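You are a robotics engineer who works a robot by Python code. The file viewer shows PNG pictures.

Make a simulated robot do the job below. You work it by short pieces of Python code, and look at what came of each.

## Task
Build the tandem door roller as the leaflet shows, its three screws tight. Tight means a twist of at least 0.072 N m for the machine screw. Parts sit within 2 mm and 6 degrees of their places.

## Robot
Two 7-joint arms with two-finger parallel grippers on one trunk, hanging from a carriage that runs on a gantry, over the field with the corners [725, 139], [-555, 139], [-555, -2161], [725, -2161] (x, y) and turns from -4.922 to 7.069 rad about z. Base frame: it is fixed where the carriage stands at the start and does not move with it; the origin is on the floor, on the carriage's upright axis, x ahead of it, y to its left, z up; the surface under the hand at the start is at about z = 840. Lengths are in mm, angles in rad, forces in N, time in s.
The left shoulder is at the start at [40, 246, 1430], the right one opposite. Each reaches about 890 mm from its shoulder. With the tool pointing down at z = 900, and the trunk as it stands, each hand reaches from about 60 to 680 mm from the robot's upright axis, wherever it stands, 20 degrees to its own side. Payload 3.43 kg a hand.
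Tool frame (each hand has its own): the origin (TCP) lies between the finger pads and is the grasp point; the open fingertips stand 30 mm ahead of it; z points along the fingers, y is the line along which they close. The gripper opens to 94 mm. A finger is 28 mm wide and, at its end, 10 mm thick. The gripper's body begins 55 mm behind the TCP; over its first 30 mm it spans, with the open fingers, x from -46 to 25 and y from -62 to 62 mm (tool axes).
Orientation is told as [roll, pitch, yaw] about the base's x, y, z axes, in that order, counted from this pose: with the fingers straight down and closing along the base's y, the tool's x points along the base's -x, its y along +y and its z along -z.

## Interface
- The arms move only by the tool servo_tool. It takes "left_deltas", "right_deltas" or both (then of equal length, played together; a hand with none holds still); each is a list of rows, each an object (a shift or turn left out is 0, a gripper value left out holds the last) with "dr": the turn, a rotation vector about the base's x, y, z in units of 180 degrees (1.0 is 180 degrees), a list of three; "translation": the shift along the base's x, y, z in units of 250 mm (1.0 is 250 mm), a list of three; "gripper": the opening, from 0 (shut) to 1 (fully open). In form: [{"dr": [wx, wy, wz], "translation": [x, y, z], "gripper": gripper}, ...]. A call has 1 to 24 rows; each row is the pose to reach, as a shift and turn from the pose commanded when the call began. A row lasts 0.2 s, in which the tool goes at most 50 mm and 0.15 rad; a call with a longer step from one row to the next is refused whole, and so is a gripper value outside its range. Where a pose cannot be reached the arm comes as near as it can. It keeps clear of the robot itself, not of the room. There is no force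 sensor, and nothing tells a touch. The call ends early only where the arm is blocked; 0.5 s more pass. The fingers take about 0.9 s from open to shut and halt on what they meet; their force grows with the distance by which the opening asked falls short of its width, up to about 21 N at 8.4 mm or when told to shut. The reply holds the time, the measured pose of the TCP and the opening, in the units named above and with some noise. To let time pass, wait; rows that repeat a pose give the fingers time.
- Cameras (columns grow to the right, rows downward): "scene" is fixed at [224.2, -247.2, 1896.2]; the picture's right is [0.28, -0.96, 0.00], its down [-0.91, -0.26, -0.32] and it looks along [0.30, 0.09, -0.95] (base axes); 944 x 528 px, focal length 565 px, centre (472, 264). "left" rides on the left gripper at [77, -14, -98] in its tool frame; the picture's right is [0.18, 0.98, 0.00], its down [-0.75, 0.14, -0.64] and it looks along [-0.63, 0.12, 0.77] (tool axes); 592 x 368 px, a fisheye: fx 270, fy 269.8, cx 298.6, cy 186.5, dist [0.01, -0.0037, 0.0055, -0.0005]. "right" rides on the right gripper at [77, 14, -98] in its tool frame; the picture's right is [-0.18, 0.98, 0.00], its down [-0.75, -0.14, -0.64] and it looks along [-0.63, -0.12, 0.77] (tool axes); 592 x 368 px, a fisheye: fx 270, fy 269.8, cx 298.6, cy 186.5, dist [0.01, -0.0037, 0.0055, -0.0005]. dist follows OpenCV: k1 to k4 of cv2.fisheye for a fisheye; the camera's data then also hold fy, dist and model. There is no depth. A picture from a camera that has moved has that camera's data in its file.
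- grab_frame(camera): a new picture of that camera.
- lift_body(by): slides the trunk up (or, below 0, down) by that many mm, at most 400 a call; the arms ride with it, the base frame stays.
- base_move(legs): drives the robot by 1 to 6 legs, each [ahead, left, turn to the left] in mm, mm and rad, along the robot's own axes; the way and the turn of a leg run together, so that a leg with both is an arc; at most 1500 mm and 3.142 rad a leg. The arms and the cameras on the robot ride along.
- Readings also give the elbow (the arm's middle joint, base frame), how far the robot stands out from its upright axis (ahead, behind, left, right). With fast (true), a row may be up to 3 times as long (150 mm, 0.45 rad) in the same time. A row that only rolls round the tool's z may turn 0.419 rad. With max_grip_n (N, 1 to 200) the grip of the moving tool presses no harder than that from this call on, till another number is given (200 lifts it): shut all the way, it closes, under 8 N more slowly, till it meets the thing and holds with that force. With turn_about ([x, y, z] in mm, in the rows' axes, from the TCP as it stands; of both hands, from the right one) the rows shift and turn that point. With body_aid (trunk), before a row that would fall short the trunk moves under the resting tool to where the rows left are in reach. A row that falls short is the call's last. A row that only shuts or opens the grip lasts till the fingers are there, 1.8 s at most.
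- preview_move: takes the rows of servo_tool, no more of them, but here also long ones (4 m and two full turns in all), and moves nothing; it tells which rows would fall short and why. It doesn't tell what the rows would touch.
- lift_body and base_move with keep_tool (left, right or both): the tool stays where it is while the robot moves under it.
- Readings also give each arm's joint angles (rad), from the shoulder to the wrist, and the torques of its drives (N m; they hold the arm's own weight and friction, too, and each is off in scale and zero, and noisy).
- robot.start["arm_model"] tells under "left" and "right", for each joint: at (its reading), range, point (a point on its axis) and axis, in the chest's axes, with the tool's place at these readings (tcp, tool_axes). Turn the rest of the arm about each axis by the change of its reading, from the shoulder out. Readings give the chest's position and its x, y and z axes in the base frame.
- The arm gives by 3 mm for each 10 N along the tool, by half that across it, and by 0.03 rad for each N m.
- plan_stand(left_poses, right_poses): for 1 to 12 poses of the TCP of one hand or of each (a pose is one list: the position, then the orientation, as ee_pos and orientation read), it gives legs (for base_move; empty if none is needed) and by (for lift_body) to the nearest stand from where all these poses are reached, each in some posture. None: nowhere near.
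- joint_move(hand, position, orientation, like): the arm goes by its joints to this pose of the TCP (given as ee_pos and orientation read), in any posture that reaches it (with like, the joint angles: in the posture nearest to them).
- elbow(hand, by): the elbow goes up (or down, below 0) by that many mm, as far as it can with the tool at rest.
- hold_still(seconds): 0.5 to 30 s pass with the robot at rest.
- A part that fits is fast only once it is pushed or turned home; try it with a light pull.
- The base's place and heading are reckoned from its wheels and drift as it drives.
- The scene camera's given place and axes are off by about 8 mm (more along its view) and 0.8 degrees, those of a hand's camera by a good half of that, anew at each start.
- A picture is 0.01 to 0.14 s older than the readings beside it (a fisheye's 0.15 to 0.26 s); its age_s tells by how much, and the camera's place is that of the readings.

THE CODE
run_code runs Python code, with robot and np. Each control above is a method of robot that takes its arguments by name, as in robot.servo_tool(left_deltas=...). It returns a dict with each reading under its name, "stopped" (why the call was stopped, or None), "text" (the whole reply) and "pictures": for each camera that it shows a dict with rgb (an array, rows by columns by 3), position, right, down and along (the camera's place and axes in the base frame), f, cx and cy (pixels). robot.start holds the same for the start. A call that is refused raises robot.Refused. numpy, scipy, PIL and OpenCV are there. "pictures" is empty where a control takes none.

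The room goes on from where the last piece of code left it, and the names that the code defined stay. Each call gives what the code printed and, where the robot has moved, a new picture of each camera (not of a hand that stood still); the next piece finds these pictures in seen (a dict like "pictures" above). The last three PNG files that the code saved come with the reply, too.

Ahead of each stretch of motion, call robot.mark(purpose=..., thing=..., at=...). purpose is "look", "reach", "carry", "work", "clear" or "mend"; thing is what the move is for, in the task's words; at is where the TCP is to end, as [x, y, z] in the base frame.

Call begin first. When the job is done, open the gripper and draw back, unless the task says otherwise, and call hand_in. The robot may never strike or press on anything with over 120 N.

Request:
begin()

```text
The code runs in /workdir/runs/start0.
clock: 0.0
left_ee_pos: [595.3, 108.4, 1082.8]
left_orientation: [0.0, -0.001, 0.0]
left_gripper_width: 94.0
left_joint angles: [0.613, -0.188, -0.072, 1.293, -0.316, -1.939, 0.464]
left_joint torques: [18.72, -3.87, -1.2, 7.91, 0.29, -0.3, 0.11]
left_elbow: [258.2, 179.8, 1175.4]
right_ee_pos: [379.6, -377.4, 1173.6]
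right_orientation: [0.0, 0.0, 0.002]
right_gripper_width: 94.2
right_joint angles: [-0.531, 2.269, 0.194, 2.185, -0.876, 0.243, 2.532]
right_joint torques: [13.2, 8.8, 6.0, -3.08, 0.01, 0.19, 0.02]
right_elbow: [178.4, -502.0, 1609.0]
trunk travel left (down, up): [-583.0, 198.0]
robot x, y, heading: [-2.7, 1.8, 0.002]
stands out: [647.0, 94.0, 313.0, 586.0]
chest position: [0.1, -0.3, 1430.0]
chest axes: [[1.0, 0.0, 0.0], [0.0, 1.0, 0.0], [0.0, 0.0, 1.0]]
at 0 s; pictures: scene, right, left
```

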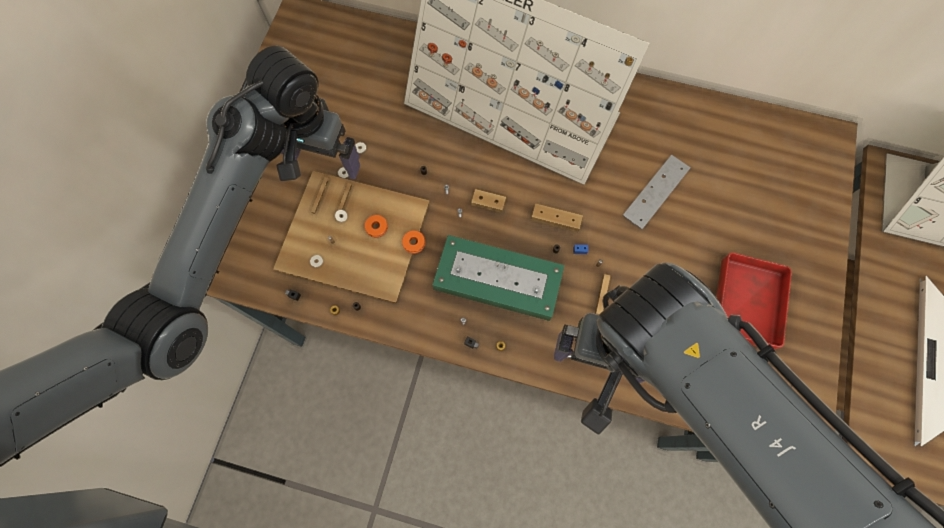

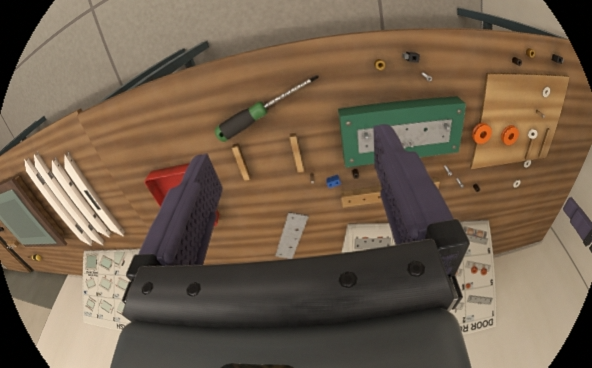

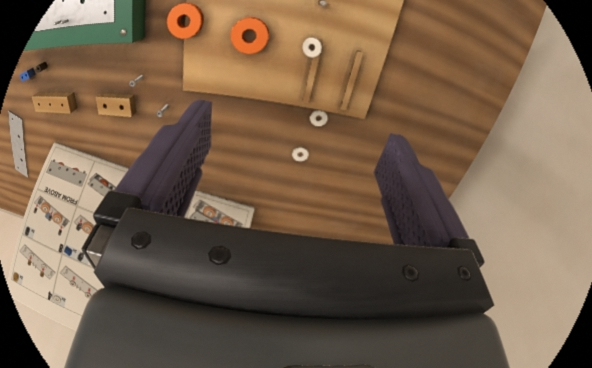

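```python
import cv2, os
from PIL import Image
print(robot.start.keys())
print(robot.start['arm_model'])
for k,p in robot.start['pictures'].items():
    print(k,{a:b for a,b in p.items() if a!='rgb'})
def crop(p,x0,y0,x1,y1,s=4,name='c.png'):
    im=p['rgb'] if isinstance(p,dict) else p
    c=cv2.resize(im[y0:y1,x0:x1],None,fx=s,fy=s,interpolation=cv2.INTER_CUBIC)
    Image.fromarray(c).save(name)
S0=robot.start['pictures']['scene']
crop(S0,390,0,670,195,5,'a.png')
crop(S0,260,130,480,360,5,'b.png')
crop(S0,420,150,700,370,5,'c.png')
```

```text
dict_keys(['stopped', 'text', 'clock', 'left_ee_pos', 'left_orientation', 'left_gripper_width', 'left_joint angles', 'left_joint torques', 'left_elbow', 'right_ee_pos', 'right_orientation', 'right_gripper_width', 'right_joint angles', 'right_joint torques', 'right_elbow', 'trunk travel left (down, up)', 'robot x, y, heading', 'stands out', 'chest position', 'chest axes', 'pictures', 'arm_model'])
{'left': {'at': [0.61244, -0.18902, -0.07208, 1.29364, -0.31625, -1.93906, 0.46478], 'range': [[-1.15192, 2.96706], [-0.40143, 2.56563], [-2.56563, 2.56563], [0.03491, 2.51327], [-1.46608, 1.46608], [-2.00713, 2.00713], [-3.00197, 3.00197]], 'point': [[40.0, 173.2, 0.0], [40.0, 246.2, 0.0], [97.4, 227.1, -81.7], [256.6, 180.3, -254.0], [530.4, 141.4, -186.3], [595.6, 108.7, -158.1], [595.6, 108.7, -213.1]], 'axis': [[0.0, -1.0, 0.0], [0.8183, 0.0, 0.5748], [-0.5646, 0.188, 0.8037], [-0.1668, -0.9796, 0.112], [-0.3219, 0.1614, 0.9329], [-0.4483, -0.8939, 0.0], [-0.0001, 0.0, 1.0]], 'slides': [False, False, False, False, False, False, False], 'tcp': [595.6, 108.7, -348.1], 'tool_axes': [[-1.0, 0.0001, -0.0001], [0.0001, 1.0, 0.0], [0.0001, 0.0, -1.0]]}, 'right': {'at': [-0.53006, 2.26945, 0.19303, 2.18445, -0.87546, 0.24312, 2.533], 'range':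 [[-1.15192, 2.96706], [-0.40143, 2.56563], [-2.56563, 2.56563], [0.03491, 2.51327], [-1.46608, 1.46608], [-2.00713, 2.00713], [-3.00197, 3.00197]], 'point': [[40.0, -173.2, 0.0], [40.0, -246.2, 0.0], [73.1, -324.0, 56.4], [179.0, -501.7, 176.5], [364.0, -365.7, 8.0], [379.4, -376.5, -67.8], [379.4, -376.5, -122.8]], 'axis': [[0.0, -1.0, 0.0], [-0.8628, 0.0, 0.5056], [0.3252, -0.7657, 0.5549], [0.2145, 0.6313, 0.7453], [0.7963, -0.5549, 0.2409], [0.5717, 0.8204, 0.0001], [0.0001, 0.0, -1.0]], 'slides': [False, False, False, False, False, False, False], 'tcp': [379.4, -376.5, -257.8], 'tool_axes': [[-1.0, 0.0001, -0.0001], [0.0001, 1.0, 0.0], [0.0001, 0.0, -1.0]]}}
scene {'position': array([ 224.2, -247.2, 1896.2]), 'right': array([ 0.2765, -0.961 ,  0.    ]), 'down': array([-0.9114, -0.2622, -0.3172]), 'along': array([ 0.3048,  0.0877, -0.9484]), 'f': 565.3, 'cx': 472.0, 'cy': 264.0, 'age_s': 0.084}
right {'position': array([ 302.2, -361.2, 1268.8]), 'right': array([ 1.837e-01,  9.830e-01, -5.000e-04]), 'down': array([ 0.7542, -0.1407,  0.6414]), 'along': array([ 0.6304, -0.1182, -0.7672]), 'f': 270.0, 'cx': 298.6, 'cy': 186.5, 'fy': 269.8, 'dist': array([ 0.01  , -0.0037,  0.0055, -0.0005]), 'model': 'fisheye', 'age_s': 0.197}
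left {'position': array([ 519. ,   94.6, 1180.6]), 'right': array([-1.841e-01,  9.829e-01,  4.000e-04]), 'down': array([0.7539, 0.1409, 0.6417]), 'along': array([ 0.6306,  0.1185, -0.767 ]), 'f': 270.0, 'cx': 298.6, 'cy': 186.5, 'fy': 269.8, 'dist': array([ 0.01  , -0.0037,  0.0055, -0.0005]), 'model': 'fisheye', 'age_s': 0.235}
at 0 s; pictures: a.png, b.png, c.png
```

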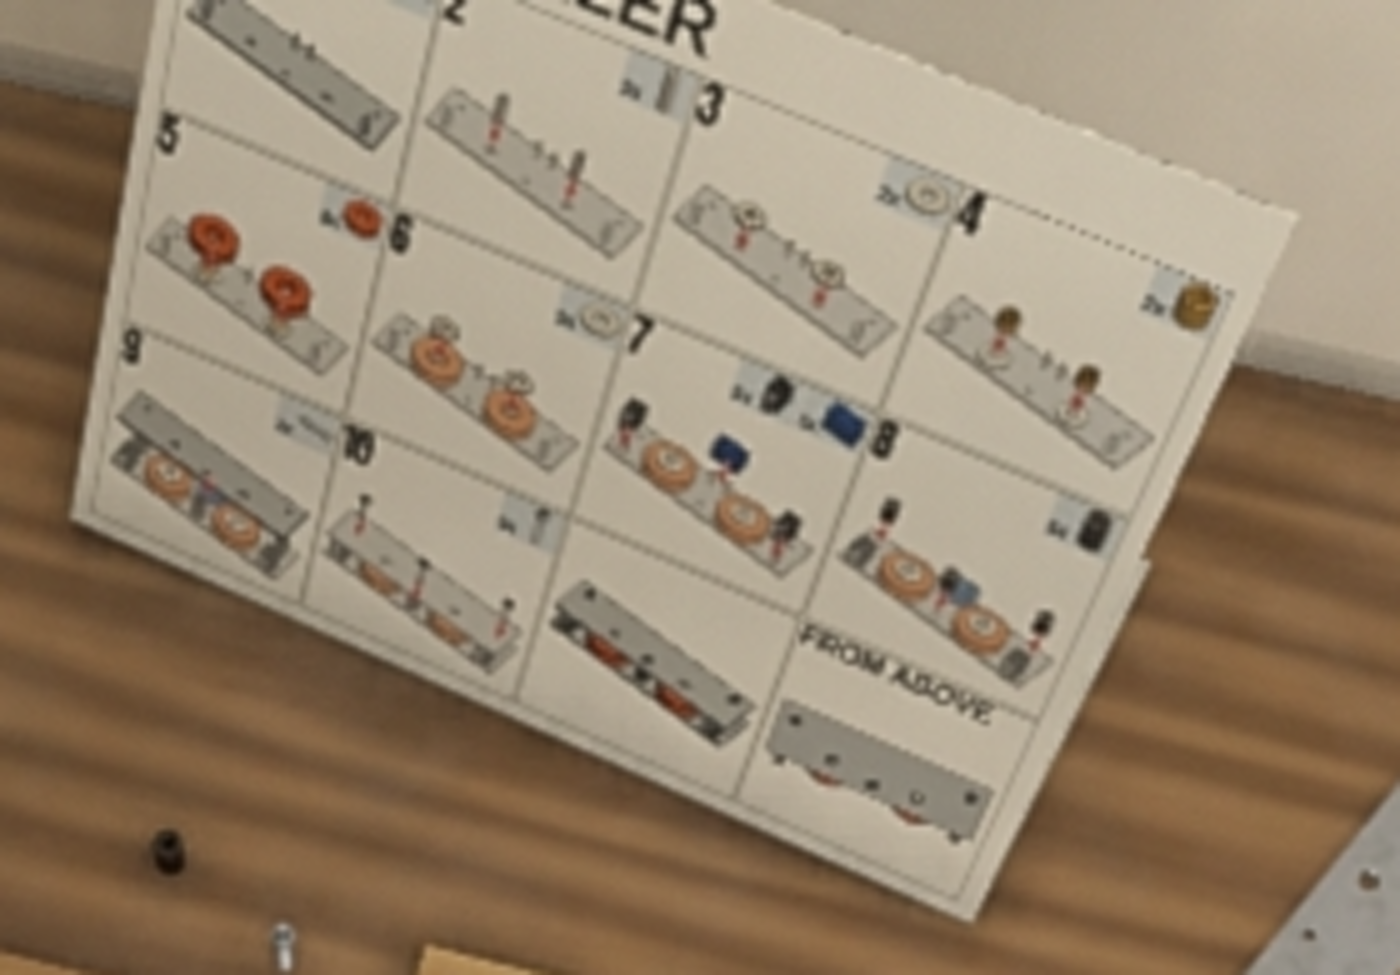

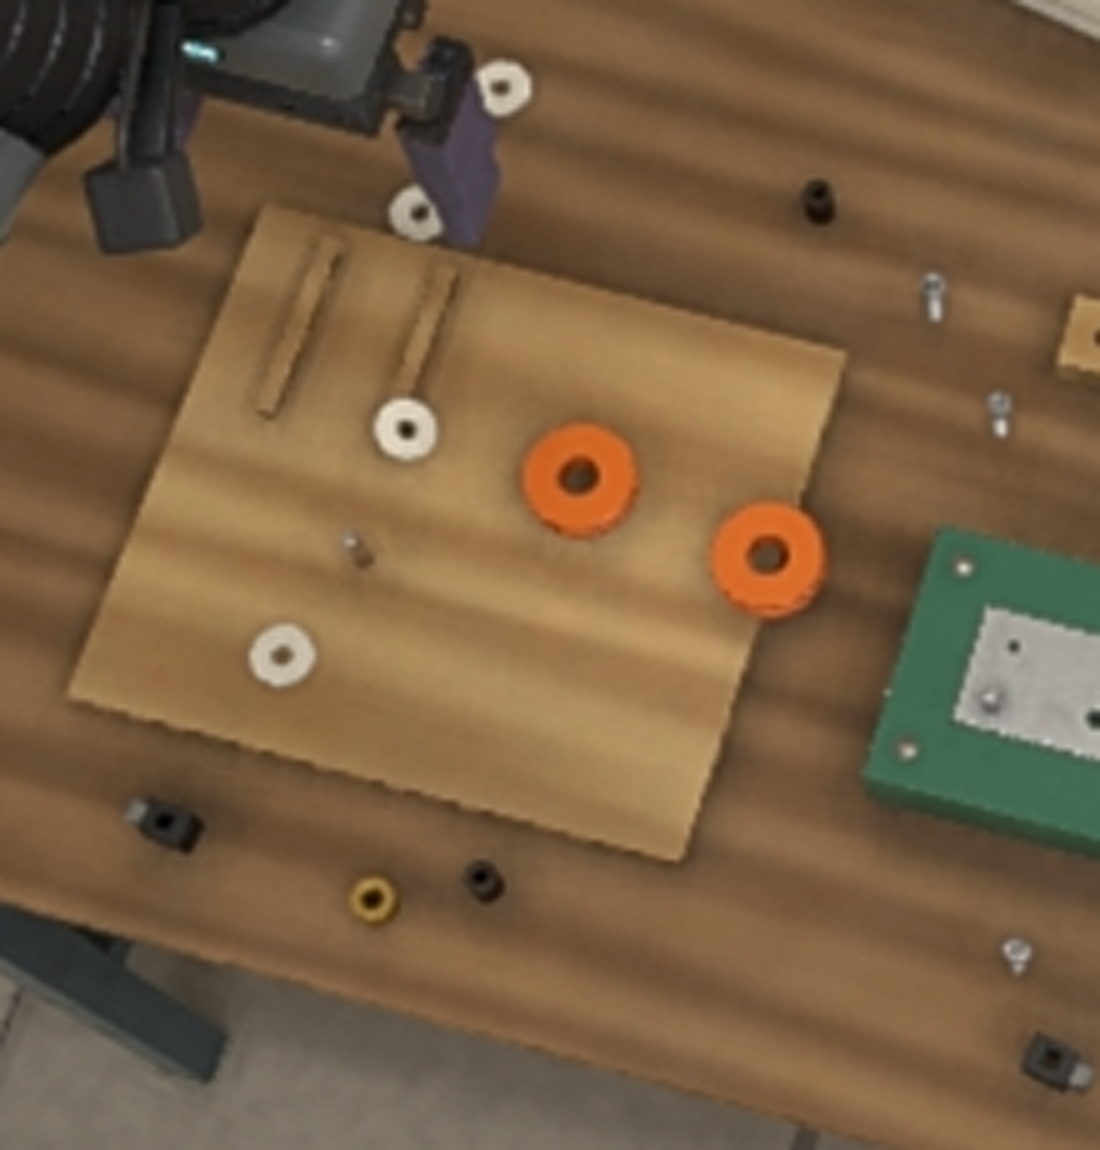

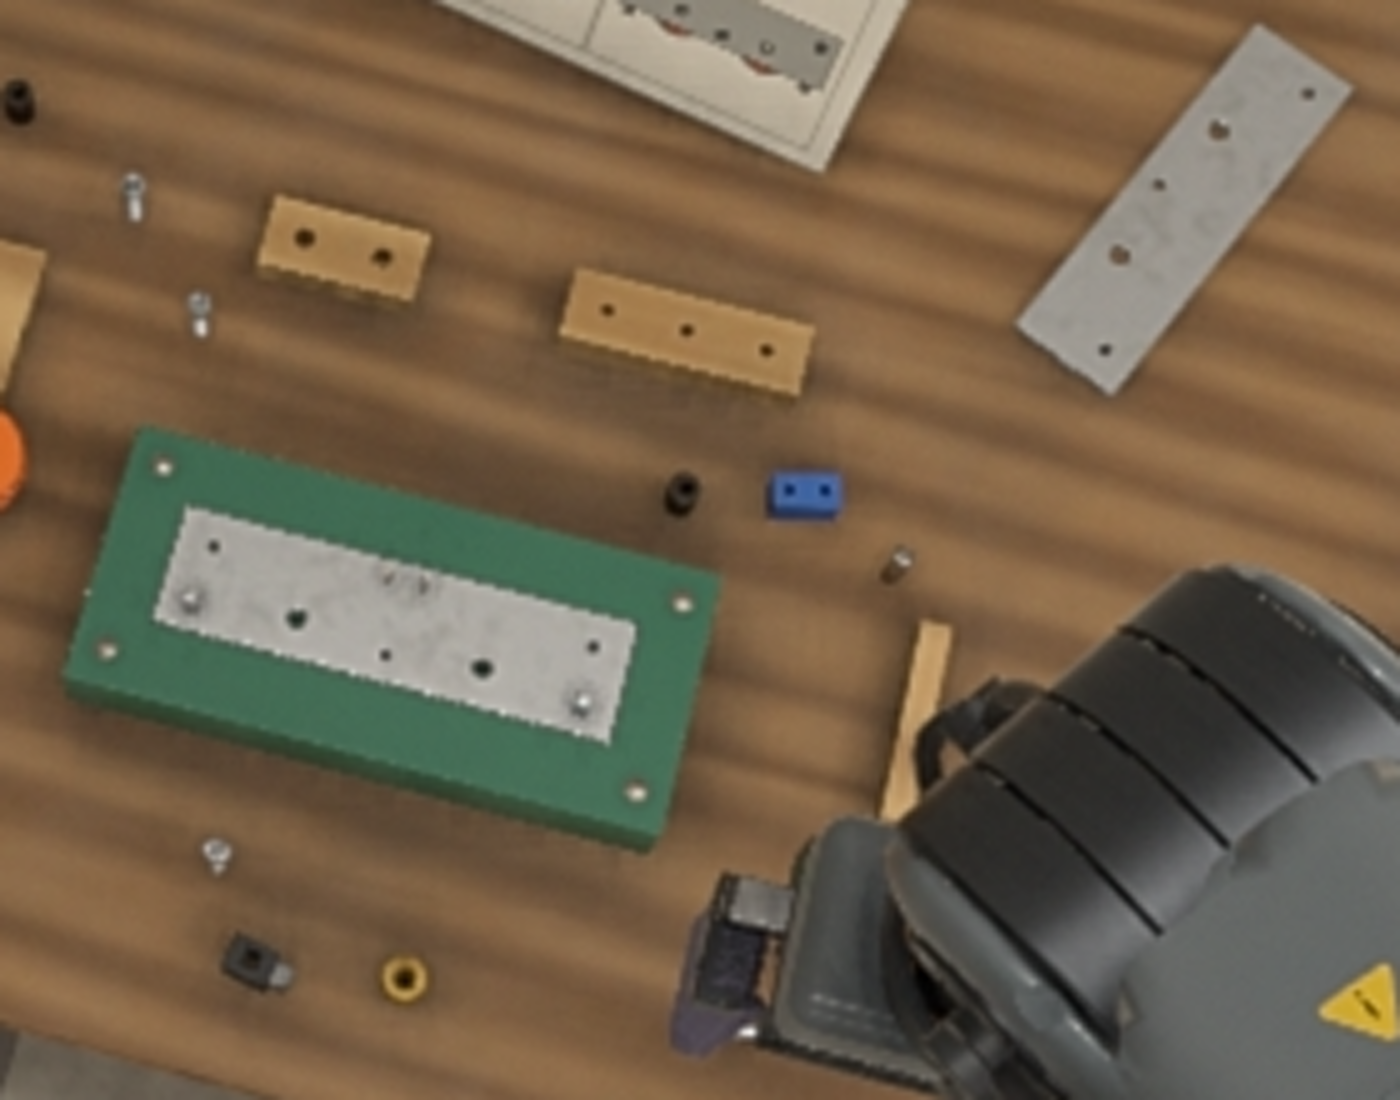

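```python
def avg(cam,n=8):
    ps=[robot.grab_frame(camera=cam)['pictures'][cam] for i in range(n)]
    p=dict(ps[-1]); p['rgb']=np.clip(np.mean([q['rgb'].astype(np.float32) for q in ps],0)+.5,0,255).astype(np.uint8)
    for k in ['position','right','down','along']:
        p[k]=np.mean([q[k] for q in ps],0)
    return p
r=robot.grab_frame(camera='scene'); print(r['text'])
S1=avg('scene',10); R1=avg('right',10); L1=avg('left',10)
crop(R1,200,30,592,240,4,'a.png')
crop(L1,0,0,400,220,4,'b.png')
src=np.float32([[423,-10],[650,42],[585,184],[404,103]])
def sharpen(im,s=3,a=1.0):
    b=cv2.GaussianBlur(im.astype(np.float32),(0,0),s); return np.clip(im+a*(im-b),0,255).astype(np.uint8)
src=np.float32([[426,-28],[649,43],[585,184],[404,103]])
dst=np.float32([[0,0],[1500,0],[1500,1100],[0,1100]])
H=cv2.getPerspectiveTransform(src,dst)
Image.fromarray(sharpen(cv2.warpPerspective(S1['rgb'],H,(1500,1100),flags=cv2.INTER_LANCZOS4),5,1.0)).save('c.png')
```

```text
taken
at 0 s; pictures: a.png, b.png, c.png
```

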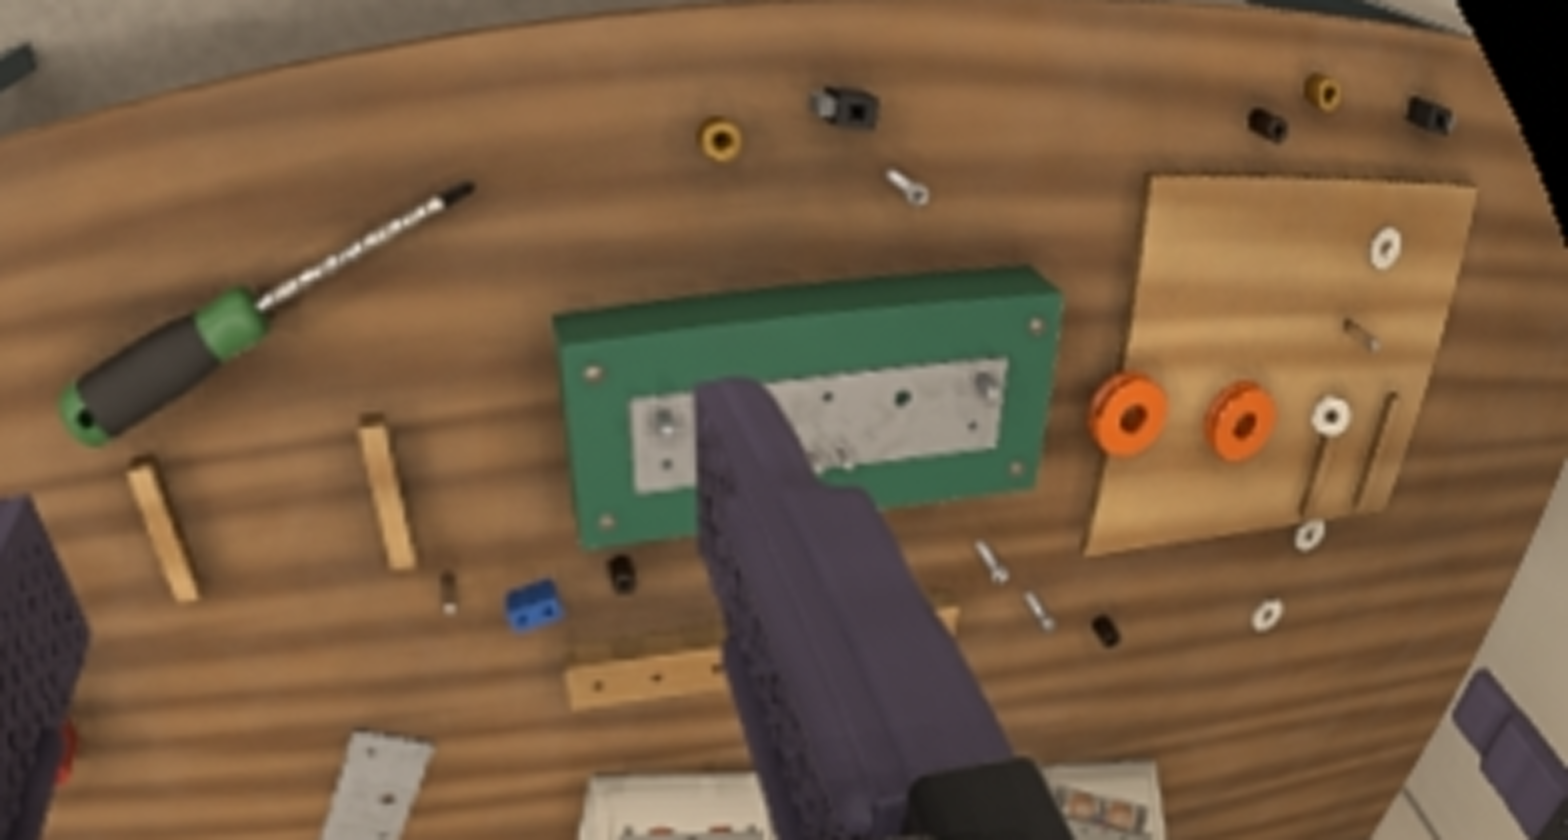

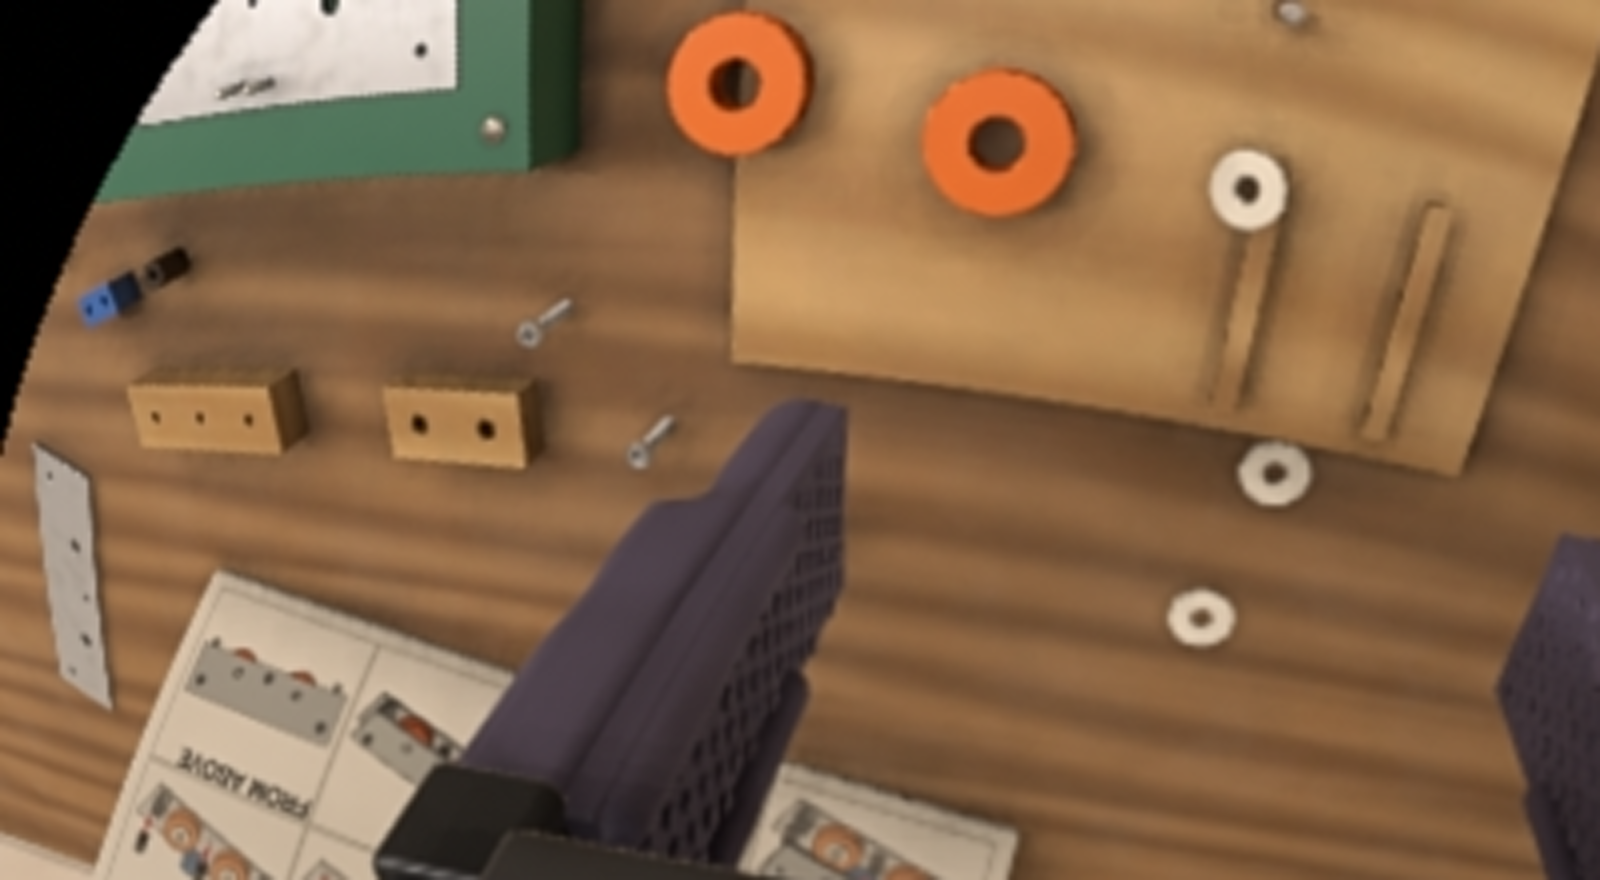

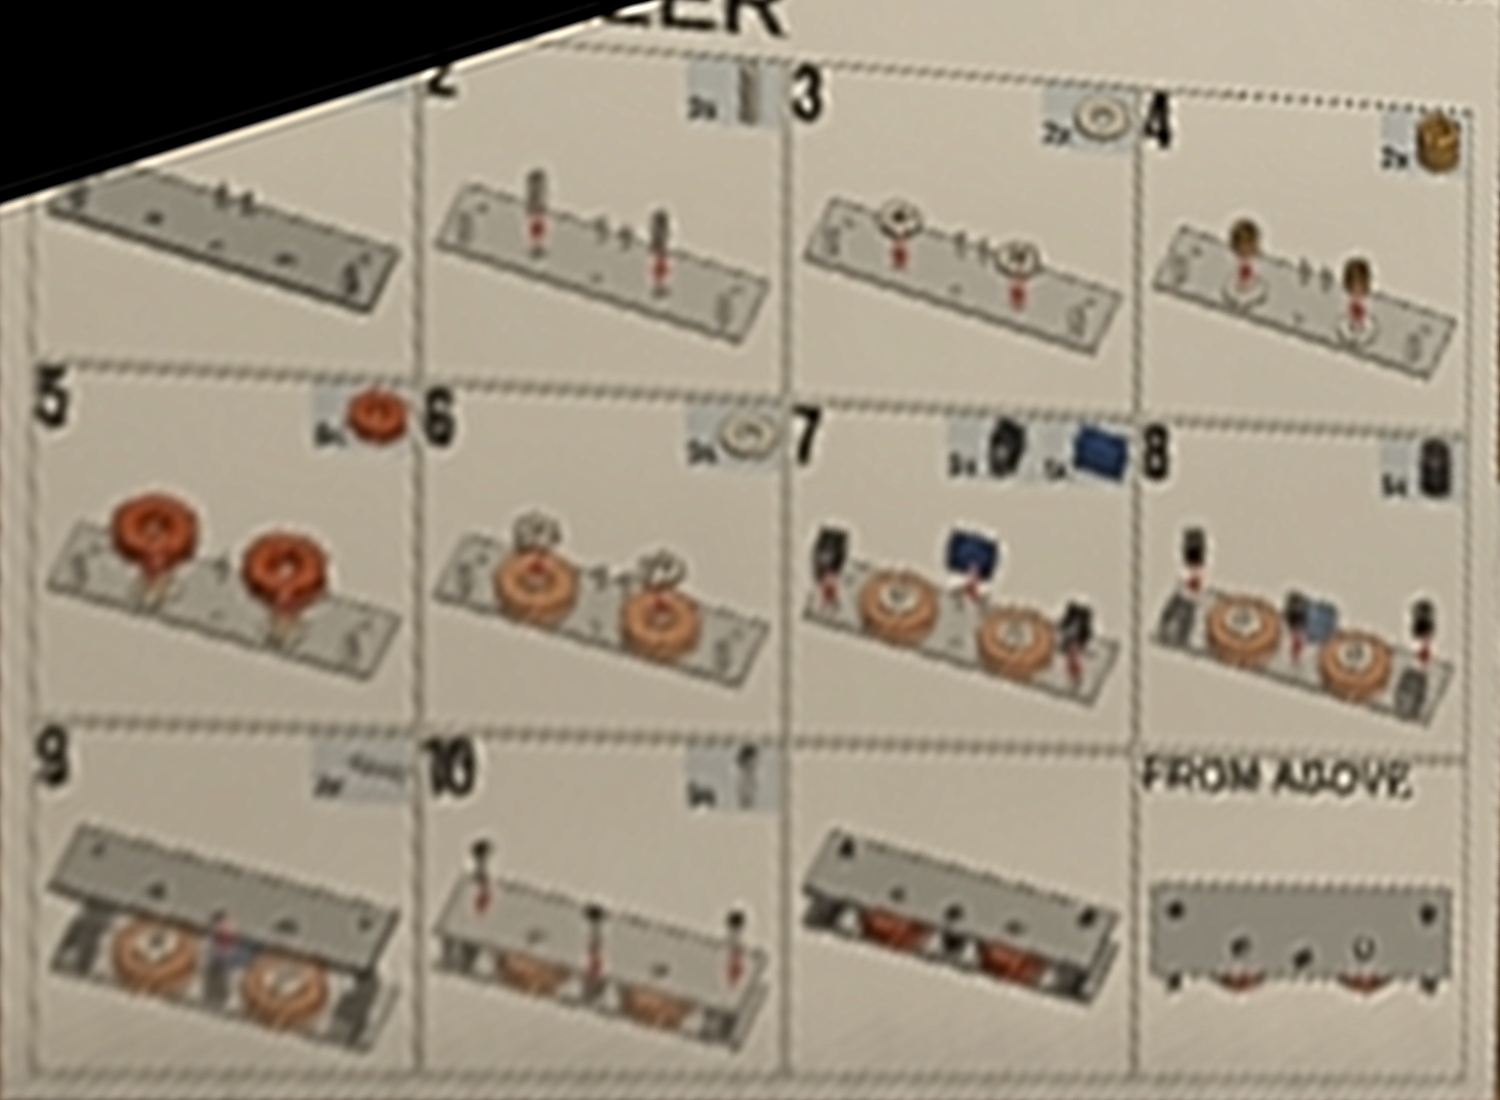

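```python
from scipy.spatial.transform import Rotation as Rot
from scipy.optimize import least_squares
np.set_printoptions(precision=2,suppress=True,linewidth=160)
def camR(p):
    M=np.stack([p['right'],p['down'],p['along']],1); U,_,V=np.linalg.svd(M); return U@V
def unproj(p,uv):
    uv=np.asarray(uv,float)
    x=(uv[...,0]-p['cx'])/p['f']; y=(uv[...,1]-p['cy'])/p.get('fy',p['f'])
    if p.get('model')=='fisheye':
        rd=np.hypot(x,y); k=p['dist']; th=rd.copy()
        for i in range(8): th=rd/(1+k[0]*th**2+k[1]*th**4+k[2]*th**6+k[3]*th**8)
        s=np.sin(th)/np.maximum(rd,1e-9); d=np.stack([x*s,y*s,np.cos(th)],-1)
    else:
        d=np.stack([x,y,np.ones_like(x)],-1); d/=np.linalg.norm(d,axis=-1,keepdims=True)
    return d
def ray(p,uv): return unproj(p,uv)@camR(p).T
def projc(p,c):
    if p.get('model')=='fisheye':
        r=np.hypot(c[...,0],c[...,1]); th=np.arctan2(r,c[...,2]); k=p['dist']
        rd=th*(1+k[0]*th**2+k[1]*th**4+k[2]*th**6+k[3]*th**8); s=rd/np.maximum(r,1e-9)
        return np.stack([p['cx']+p['f']*c[...,0]*s,p['cy']+p['fy']*c[...,1]*s],-1)
    return np.stack([p['cx']+p['f']*c[...,0]/c[...,2],p['cy']+p['f']*c[...,1]/c[...,2]],-1)
def proj(p,X): return projc(p,(np.asarray(X,float)-p['position'])@camR(p))
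def hit(p,uv,z):
    d=ray(p,uv); t=(z-p['position'][2])/d[...,2]; return p['position']+d*t[...,None]
def tri(obs):
    A=np.zeros((3,3));b=np.zeros(3)
    for p,uv in obs:
        d=ray(p,uv); M=np.eye(3)-np.outer(d,d); A+=M; b+=M@p['position']
    X=np.linalg.solve(A,b); return X,[np.round(proj(p,X)-uv,1) for p,uv in obs]
def fromcrop(x0,y0,s): return lambda u,v: np.array([x0+(u+.5)/s-.5,y0+(v+.5)/s-.5])
sb=fromcrop(260,130,5); sc=fromcrop(420,150,5); ra=fromcrop(200,30,4); lb=fromcrop(0,0,4)
F={
'wheelA':dict(s=sb(768,556),r=ra(1133,417),l=lb(735,84)),
'wheelB':dict(s=sb(579,476),r=ra(1245,425),l=lb(997,143)),
'wash1':dict(s=sb(406,429),r=ra(1332,416),l=lb(1247,189)),
'wash2':dict(s=sb(282,655),r=ra(1386,247)),
'wash3':dict(s=sb(419,212),r=ra(1310,535),l=lb(1275,473)),
'wash4':dict(s=sb(501,87),r=ra(1267,615),l=lb(1201,618)),
'axle1':dict(s=sb(351,543),r=ra(1374,343),l=lb(1293,12)),
'axle2':dict(s=sc(903,556),r=ra(449,606)),
'bush1':dict(s=sb(372,899),r=ra(1328,94)),
'bush2':dict(s=sc(404,978),r=ra(721,140)),
'brush1':dict(s=sb(165,821),r=ra(1443,120)),
'brush2':dict(s=sc(252,957),r=ra(857,111)),
'sp1':dict(s=sb(480,877),r=ra(1278,130)),
'sp2':dict(s=sc(686,487),r=ra(625,582),l=lb(155,272)),
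'sp3':dict(s=sb(817,191),r=ra(1111,638)),
'scr1':dict(s=sb(1017,951),r=ra(918,194)),
'scr2':dict(s=sb(1000,403),r=ra(1000,575),l=lb(529,333)),
'scr3':dict(s=sb(933,284),r=ra(1047,624),l=lb(637,456)),
'blue_a':dict(s=sc(789,490),r=ra(548,611),l=lb(104,300)),
'blue_b':dict(s=sc(825,490),r=ra(524,617),l=lb(89,310)),
'jigBL':dict(s=sc(163,467),r=ra(1016,468),l=lb(492,128)),
'jigFL':dict(s=sc(107,651),r=ra(1036,325)),
'jigBR':dict(s=sc(683,603),r=ra(606,521)),
'jigFR':dict(s=sc(637,792),r=ra(593,373)),
'hL':dict(s=sc(213,546),r=ra(973,426),l=lb(421,49)),
'hR':dict(s=sc(593,647),r=ra(667,464)),
'hM':dict(s=sc(385,655),r=ra(828,397)),
'aL':dict(s=sc(296,619),r=ra(902,398)),
'b3c':dict(s=sc(766,350),r=ra(598,686),l=lb(155,416)),
'b3b':dict(s=sc(686,330),r=ra(657,678),l=lb(200,417)),
'b3a':dict(s=sc(607,310),l=lb(248,420)),
'b2a':dict(s=sc(304,237),l=lb(486,429)),
'b2b':dict(s=sc(382,256),l=lb(419,424)),
'boardBR':dict(s=sb(846,352),r=ra(1087,555),l=lb(734,361)),
'boardBL':dict(s=sb(265,203),r=ra(1386,512),l=lb(1461,475)),
'boardFL':dict(s=sb(67,696),r=ra(1476,186)),
'boardFR':dict(s=sb(682,862),r=ra(1151,176)),
'cov_h1':dict(s=sc(1105,350),r=ra(371,751),l=lb(50,475)),
'cov_a1':dict(s=sc(1120,255),r=ra(388,799),l=lb(75,545)),
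}
C={'s':S1,'r':R1,'l':L1}
for k,o in F.items():
    X,e=tri([(C[c],uv) for c,uv in o.items()]); print(k,X,e)
```

```text
wheelA [566.91 -34.1  861.29] [array([2.5, 2.7]), array([ 3. , -1.8]), array([-0.4,  6.4])]
wheelB [579.37  47.66 860.03] [array([2.9, 2.6]), array([ 2.7, -1.9]), array([-0. ,  6.6])]
wash1 [582.05 122.12 855.14] [array([3. , 2.1]), array([ 2.4, -1.9]), array([0.2, 6.3])]
wash2 [489.63 149.9  834.59] [array([ 0.8, -1.3]), array([ 0.3, -1.3])]
wash3 [682.25 156.01 836.98] [array([3.6, 2.3]), array([ 1.6, -2. ]), array([1.6, 5.8])]
wash4 [748.05 143.09 835.4 ] [array([3.7, 2.4]), array([ 1.3, -1.7]), array([2.2, 5.2])]
axle1 [526.16 121.18 872.73] [array([2.5, 1.4]), array([ 2.6, -2.2]), array([-1.,  6.])]
axle2 [ 637.21 -393.47  849.04] [array([2. , 0.2]), array([ 1.8, -0.7])]
bush1 [406.05  81.12 834.24] [array([ 0.6, -1.4]), array([ 0.1, -1.4])]
bush2 [ 428.8  -246.04  823.57] [array([ 0.6, -0.9]), array([ 0.3, -1.1])]
brush1 [411.09 165.02 845.75] [array([ 0.6, -1.4]), array([ 0.2, -1.3])]
brush2 [ 418.18 -188.21  833.78] [array([ 0.4, -0.7]), array([ 0.1, -0.8])]
sp1 [424.6   42.15 840.61] [array([ 0.7, -1.3]), array([ 0.2, -1.4])]
sp2 [ 626.89 -305.27  862.33] [array([1.2, 4.7]), array([ 2.5, -1. ]), array([-0.4,  5.8])]
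sp3 [743.99   6.32 835.77] [array([ 1.4, -0.9]), array([ 0.9, -1.1])]
scr1 [ 451.54 -165.52  848.49] [array([ 0.7, -1. ]), array([ 0.4, -1.3])]
scr2 [ 649.28 -105.05  870.  ] [array([2.7, 3.5]), array([ 2.7, -1.5]), array([0.4, 6.2])]
scr3 [692.55 -65.57 868.04] [array([3.3, 3.6]), array([ 2.5, -1. ]), array([1.4, 5.6])]
blue_a [ 636.41 -343.96  864.  ] [array([1.3, 4.6]), array([ 2.5, -1. ]), array([-0.4,  5.4])]
blue_b [ 639.86 -356.79  863.66] [array([1. , 4.8]), array([ 2.2, -0.4]), array([-0.2,  5. ])]
jigBL [ 577.79 -110.93  877.04] [array([2.5, 2.9]), array([ 3.2, -2. ]), array([-0.4,  6.4])]
jigFL [ 514.06 -104.18  857.19] [array([ 1.2, -1.3]), array([ 0.7, -1.6])]
jigBR [ 592.31 -313.8   858.02] [array([ 1.7, -0.4]), array([ 1.5, -1. ])]
jigFR [ 514.93 -313.95  857.33] [array([ 1.5, -0.6]), array([ 1.3, -1.2])]
hL [ 551.37 -138.08  877.8 ] [array([2.2, 3.2]), array([ 3.5, -2.1]), array([-0.9,  6.8])]
hR [ 565.82 -284.17  857.59] [array([ 1.5, -0.5]), array([ 1.2, -1.1])]
hM [ 541.89 -207.72  855.71] [array([ 1.3, -0.9]), array([ 1. , -1.4])]
aL [ 546.53 -170.78  855.9 ] [array([ 1.3, -1. ]), array([ 0.9, -1.5])]
b3c [ 690.07 -323.    865.78] [array([1.7, 4.8]), array([ 2.3, -0.7]), array([0.1, 5.3])]
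b3b [ 690.38 -291.39  865.3 ] [array([2. , 4.7]), array([ 2.6, -0.9]), array([0.1, 5.5])]
b3a [ 686.84 -253.44  871.59] [array([-0.9,  4.1]), array([-0.2,  5.2])]
b2a [ 686.05 -130.16  869.31] [array([-0.7,  3.7]), array([-0.2,  5.2])]
b2b [ 686.48 -162.09  868.68] [array([-0.8,  3.9]), array([-0.2,  5.4])]
boardBR [662.78 -36.01 849.13] [array([2.9, 3.3]), array([ 2.4, -1.4]), array([0.7, 5.9])]
boardBL [666.66 218.5  842.91] [array([2.9, 1.7]), array([ 1.4, -2.3]), array([0.7, 5.9])]
boardFL [451.3  226.91 831.49] [array([ 0.8, -1.6]), array([ 0.3, -1.4])]
boardFR [453.44 -28.51 829.76] [array([ 0.6, -1. ]), array([ 0.2, -1.1])]
cov_h1 [ 732.41 -452.55  850.71] [array([0.7, 5.5]), array([ 1.5, -0.1]), array([0.2, 4.7])]
cov_a1 [ 774.55 -451.03  850.89] [array([0.8, 5.6]), array([1.4, 0. ]), array([0.4, 4.7])]
at 0 s; pictures: none, as the robot has not moved
```

```python
r=robot.grab_frame(camera='left'); print({k:v for k,v in r.items() if k!='pictures'})
ps=[robot.grab_frame(camera='left')['pictures']['left'] for i in range(8)]
np.set_printoptions(precision=4)
for p in ps: print(p['position'],p['along'],p['right'],p['age_s'])
np.set_printoptions(precision=2)
print(np.std([p['rgb'].astype(float) for p in ps],0).mean())
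import inspect
print([m for m in dir(robot) if not m.startswith('_')])
lp=[[748,143,870,0,0,0],[406,81,870,0,0,0],[411,165,870,0,0,0],[545,-250,890,0,0,0],[545,-170,890,0,0,0],[545,-250,890,0,0,-1.57],[560,-280,1080,0,0,0],[692,-65,880,0,0,0]]
rp=[[637,-393,870,0,0,0],[428,-246,870,0,0,0],[545,-140,890,0,0,0],[545,-280,890,0,0,1.57],[790,-480,870,0,0,0],[560,-140,1080,0,0,0],[450,-500,870,0,0,0]]
print(robot.plan_stand(left_poses=lp,right_poses=rp))
crop(L1,80,80,500,368,3,'a.png')
crop(R1,0,0,592,368,2.5,'b.png')
```

```text
{'stopped': None, 'text': 'taken', 'taken': ''}
[ 519.    94.6 1180.6] [ 0.6306  0.1185 -0.767 ] [-0.1841  0.9829  0.0004] 0.235
[ 519.    94.6 1180.6] [ 0.6306  0.1185 -0.767 ] [-0.1841  0.9829  0.0004] 0.235
[ 519.    94.6 1180.6] [ 0.6306  0.1185 -0.767 ] [-0.1841  0.9829  0.0004] 0.235
[ 519.    94.6 1180.6] [ 0.6306  0.1185 -0.767 ] [-0.1841  0.9829  0.0004] 0.235
[ 519.    94.6 1180.6] [ 0.6306  0.1185 -0.767 ] [-0.1841  0.9829  0.0004] 0.235
[ 519.    94.6 1180.6] [ 0.6306  0.1185 -0.767 ] [-0.1841  0.9829  0.0004] 0.235
[ 519.    94.6 1180.6] [ 0.6306  0.1185 -0.767 ] [-0.1841  0.9829  0.0004] 0.235
[ 519.    94.6 1180.6] [ 0.6306  0.1185 -0.767 ] [-0.1841  0.9829  0.0004] 0.235
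2.105780748717885
['Refused', 'start']
{'stopped': None, 'text': 'legs: [[450.0, -225.0, 0.0]]\nby: 100.0', 'legs': [[450.0, -225.0, 0.0]], 'by': 100.0, 'pictures': {}}
at 0 s; pictures: scene, a.png, b.png
```

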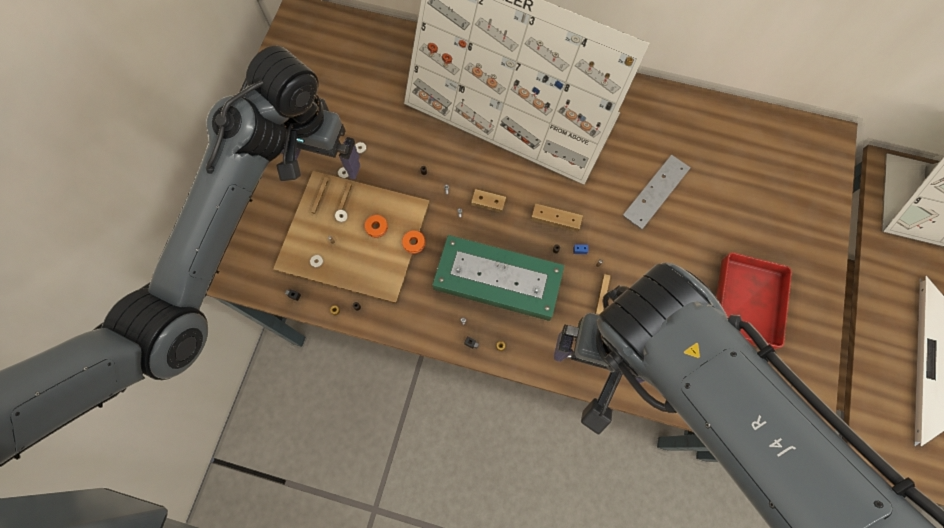

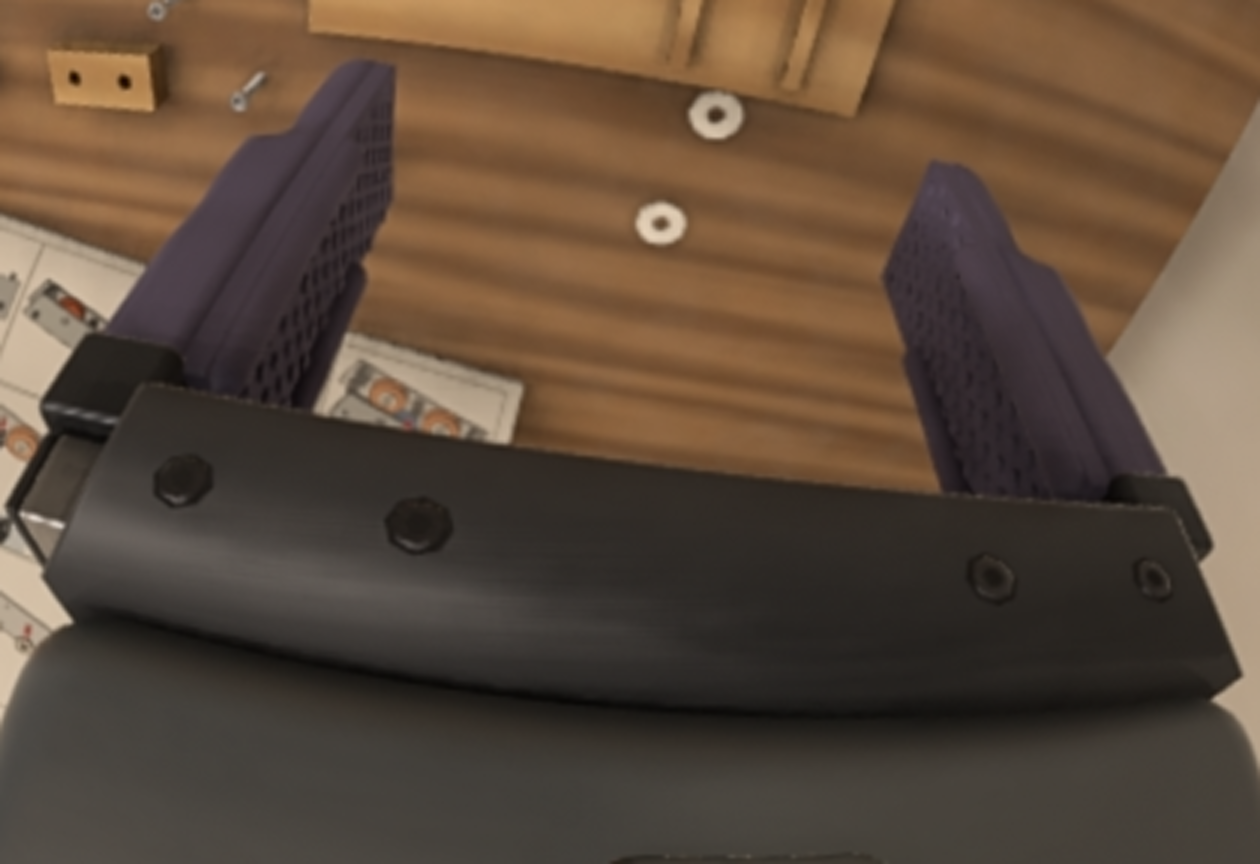

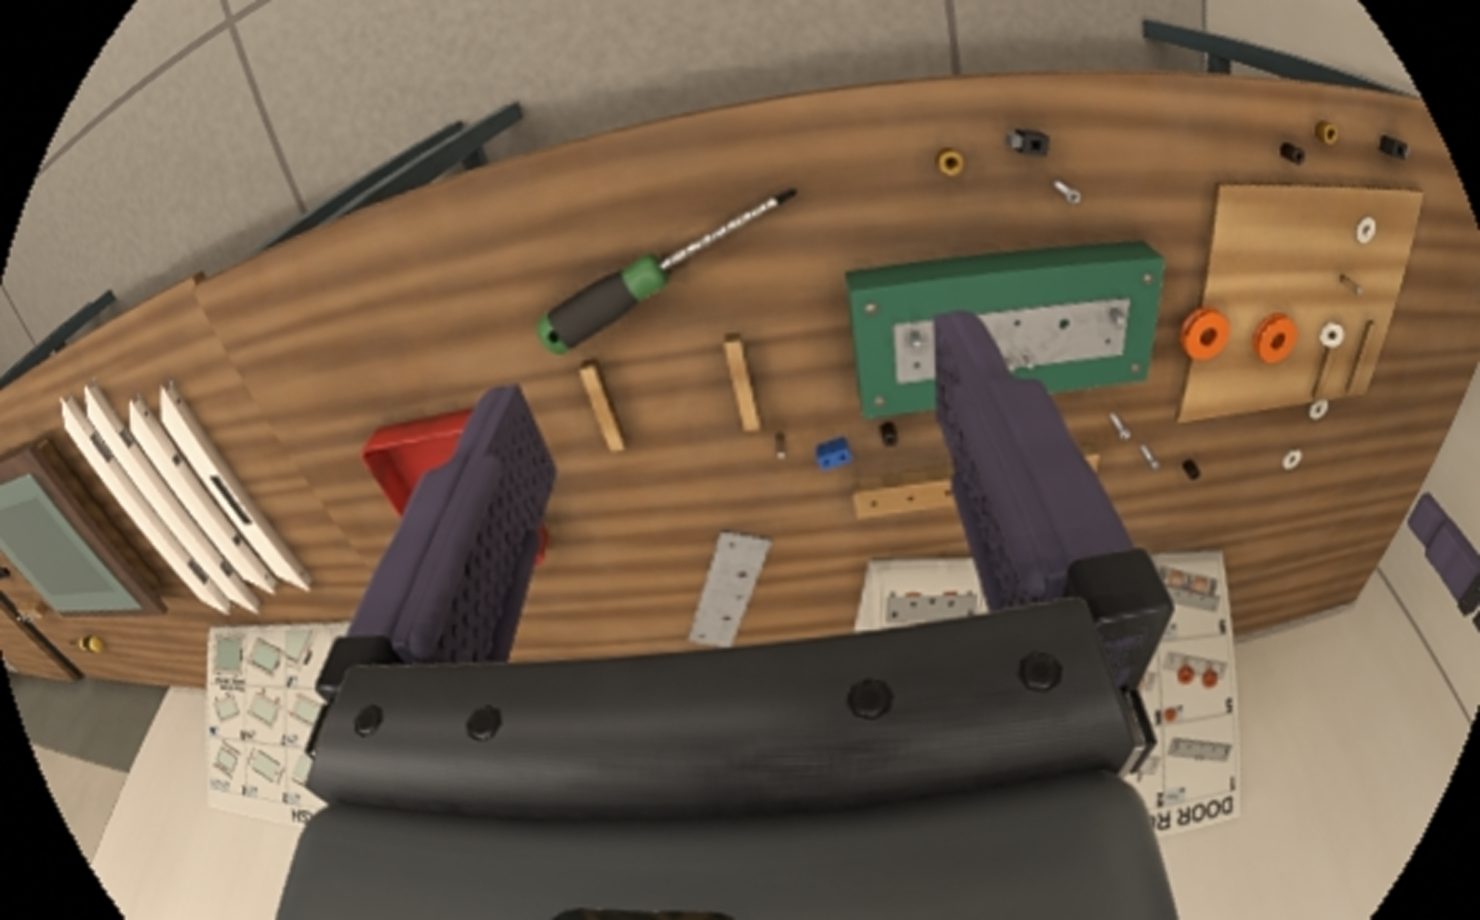

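```python
AM=robot.start['arm_model']
def fk(h,q,full=False):
    m=AM[h]; R=np.eye(3); t=np.zeros(3); pts=[];axs=[]
    for i in range(7):
        a=np.array(m['axis'][i]); a=a/np.linalg.norm(a); p=np.array(m['point'][i])
        pts.append(R@p+t); axs.append(R@a)
        Ri=Rot.from_rotvec(a*(q[i]-m['at'][i])).as_matrix()
        t=t+R@(p-Ri@p); R=R@Ri
    P=R@np.array(m['tcp'])+t; T=R@np.array(m['tool_axes']).T
    return (P,T,np.array(pts),np.array(axs)) if full else (P,T)
R0=np.diag([-1.,1,-1])
def oriR(o): return Rot.from_euler('xyz',o).as_matrix()@R0
def Rori(R): return Rot.from_matrix(R@R0.T).as_euler('xyz')
def ik(h,P,R,q0,it=60,margin=0.05):
    lo,hi=np.array(AM[h]['range']).T; lo=lo+margin; hi=hi-margin; q=np.clip(np.array(q0,float),lo,hi)
    for k in range(it):
        p,T,pts,axs=fk(h,q,True)
        e=np.r_[(P-p)/300,Rot.from_matrix(R@T.T).as_rotvec()]
        if np.linalg.norm(e)<1e-3: return q,0
        J=np.r_[np.cross(axs,p-pts).T/300,axs.T]
        act=np.ones(7)
        for _ in range(3):
            Ja=J*act; dq=Ja.T@np.linalg.solve(Ja@Ja.T+2e-3*np.eye(6),e)
            bad=((q<=lo+1e-6)&(dq<0))|((q>=hi-1e-6)&(dq>0))
            if not bad.any(): break
            act[bad]=0
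        dq*=min(1,0.4/np.abs(dq).max()); q=np.clip(q+dq,lo,hi)
    return q,np.linalg.norm(e)
for h in ['left','right']:
    P,T,pts,axs=fk(h,AM[h]['at'],True); print(h,np.linalg.norm(np.diff(pts,axis=0),axis=1), np.linalg.norm(pts[3]-pts[1]),np.linalg.norm(pts[5]-pts[3]))
rng=np.random.default_rng(0)
seeds={h:[np.array(AM[h]['at'])] for h in AM}
seeds['left'].append(np.array([-0.53,2.27,-0.19,2.18,0.87,0.24,0]))
def reach(h,pose,chest):
    best=9
    for s in [AM[h]['at']]+[rng.uniform(*np.array(AM[h]['range']).T) for i in range(3)]:
        q,e=ik(h,np.array(pose[:3])-chest,oriR(pose[3:]),s,40)
        if e==0: return q
    return None
for chest in [(0,0,1430),(100,-150,1430),(200,-180,1430),(100,-180,1330),(200,-180,1330),(280,-180,1430)]:
    print(chest,[int(reach('left',p,np.array(chest)) is not None) for p in lp],[int(reach('right',p,np.array(chest)) is not None) for p in rp])
```

```text
left [ 73.   101.66 239.21 284.72  78.2   55.  ] 340.2563298456033 359.50573013513986
right [ 73.   101.63 239.2  284.8   78.1   55.  ] 340.2256604079122 339.8789343280928
code5:28: RuntimeWarning: divide by zero encountered in scalar divide
  dq*=min(1,0.4/np.abs(dq).max()); q=np.clip(q+dq,lo,hi)
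(0, 0, 1430) [0, 1, 1, 0, 0, 0, 0, 0] [0, 0, 1, 1, 0, 1, 1]
(100, -150, 1430) [0, 1, 1, 1, 1, 1, 1, 1] [1, 1, 0, 1, 0, 0, 1]
(200, -180, 1430) [1, 1, 1, 1, 1, 1, 0, 1] [1, 0, 1, 1, 1, 0, 1]
(100, -180, 1330) [1, 1, 1, 1, 1, 1, 1, 1] [1, 0, 1, 1, 0, 0, 1]
(200, -180, 1330) [1, 1, 1, 1, 1, 1, 0, 1] [0, 0, 0, 1, 1, 1, 1]
(280, -180, 1430) [1, 1, 1, 1, 1, 1, 1, 1] [1, 1, 1, 1, 1, 0, 1]
at 0 s; pictures: none, as the robot has not moved
```

```python
ST=robot.start
def rows_to(h,poses,P0,R0_):
    rows=[]
    for p in poses:
        rows.append({'translation':list((np.array(p[:3])-P0)/250),'dr':list(Rot.from_matrix(oriR(p[3:])@R0_.T).as_rotvec()/np.pi)})
    return rows
def prev(h,poses,shift=(0,0,0)):
    P0=np.array(ST[h+'_ee_pos']);Rr=oriR(ST[h+'_orientation'])
    ps=[list(np.array(p[:3])-np.array(shift))+list(p[3:]) for p in poses]
    try: return robot.preview_move(**{h+'_deltas':rows_to(h,ps,P0,Rr)})['text']
    except robot.Refused as e: return 'REF '+str(e)
lp=[[526,121,880,0,0,0],[545,-170,900,0,0,0],[748,143,870,0,0,0],[545,-250,890,0,0,0],[406,81,870,0,0,0],[545,-170,890,0,0,-1.57],[411,165,870,0,0,0],[744,6,870,0,0,0],[565,-284,900,0,0,0]]
rp=[[637,-393,870,0,0,0],[545,-245,900,0,0,0],[428,-246,870,0,0,0],[418,-188,870,0,0,0],[545,-280,890,0,0,1.57],[790,-480,870,0,0,0.7],[545,-210,900,0,0,1.57],[480,-520,870,0,0,1],[560,-140,1080,0,0,0]]
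for sh in [(100,-150,-60),(180,-150,0),(180,-150,-80),(260,-150,0)]:
    print(sh); print(' L',prev('left',lp,sh)); print(' R',prev('right',rp,sh))
```

```text
(100, -150, -60)
 L left hand would fall short: row 2, 4, 5, 6, 7, 9 (row 2: the arm would meet the robot's body; short by 46.0 mm and 0.0 rad; another posture of the arm reaches the last pose; with body_aid the robot looks for a place from which the rows are in reach)
 R right hand would fall short: row 1, 2, 3, 4, 5, 6, 7, 8, 9 (row 1: joint 1, 2 at its end (1 is at the shoulder); short by 143.0 mm and 0.0 rad; another posture of the arm reaches the last pose; with body_aid the robot looks for a place from which the rows are in reach)
(180, -150, 0)
 L left hand would fall short: row 4, 9 (row 4: the arm would meet the robot's body; short by 24.0 mm and 0.0 rad; another posture of the arm reaches the last pose; with body_aid the robot looks for a place from which the rows are in reach)
 R right hand would fall short: row 1, 2, 3, 4, 5, 6, 7, 8, 9 (row 1: joint 1, 2 at its end (1 is at the shoulder); short by 161.0 mm and 0.0 rad; another posture of the arm reaches the last pose; with body_aid the robot looks for a place from which the rows are in reach)
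(180, -150, -80)
 L left hand would fall short: row 1, 2, 3, 4, 6, 7, 8, 9 (row 1: the arm would meet the robot's body; short by 253.0 mm and 0.0 rad; another posture of the arm reaches the last pose; with body_aid the robot looks for a place from which the rows are in reach)
 R right hand would fall short: row 1, 2, 3, 4, 5, 6, 7, 8, 9 (row 1: joint 1, 2 at its end (1 is at the shoulder); short by 95.0 mm and 0.0 rad; another posture of the arm reaches the last pose; with body_aid the robot looks for a place from which the rows are in reach)
(260, -150, 0)
 L left hand would fall short: row 1, 2, 9 (row 1: the arm would meet the robot's body; short by 320.0 mm and 0.0 rad; another posture of the arm reaches the last pose; with body_aid the robot looks for a place from which the rows are in reach)
 R right hand would fall short: row 1, 2, 3, 4, 5, 6, 7, 8, 9 (row 1: joint 1, 2 at its end (1 is at the shoulder); short by 146.0 mm and 0.0 rad; another posture of the arm reaches the last pose; with body_aid the robot looks for a place from which the rows are in reach)
at 0 s; pictures: scene
```

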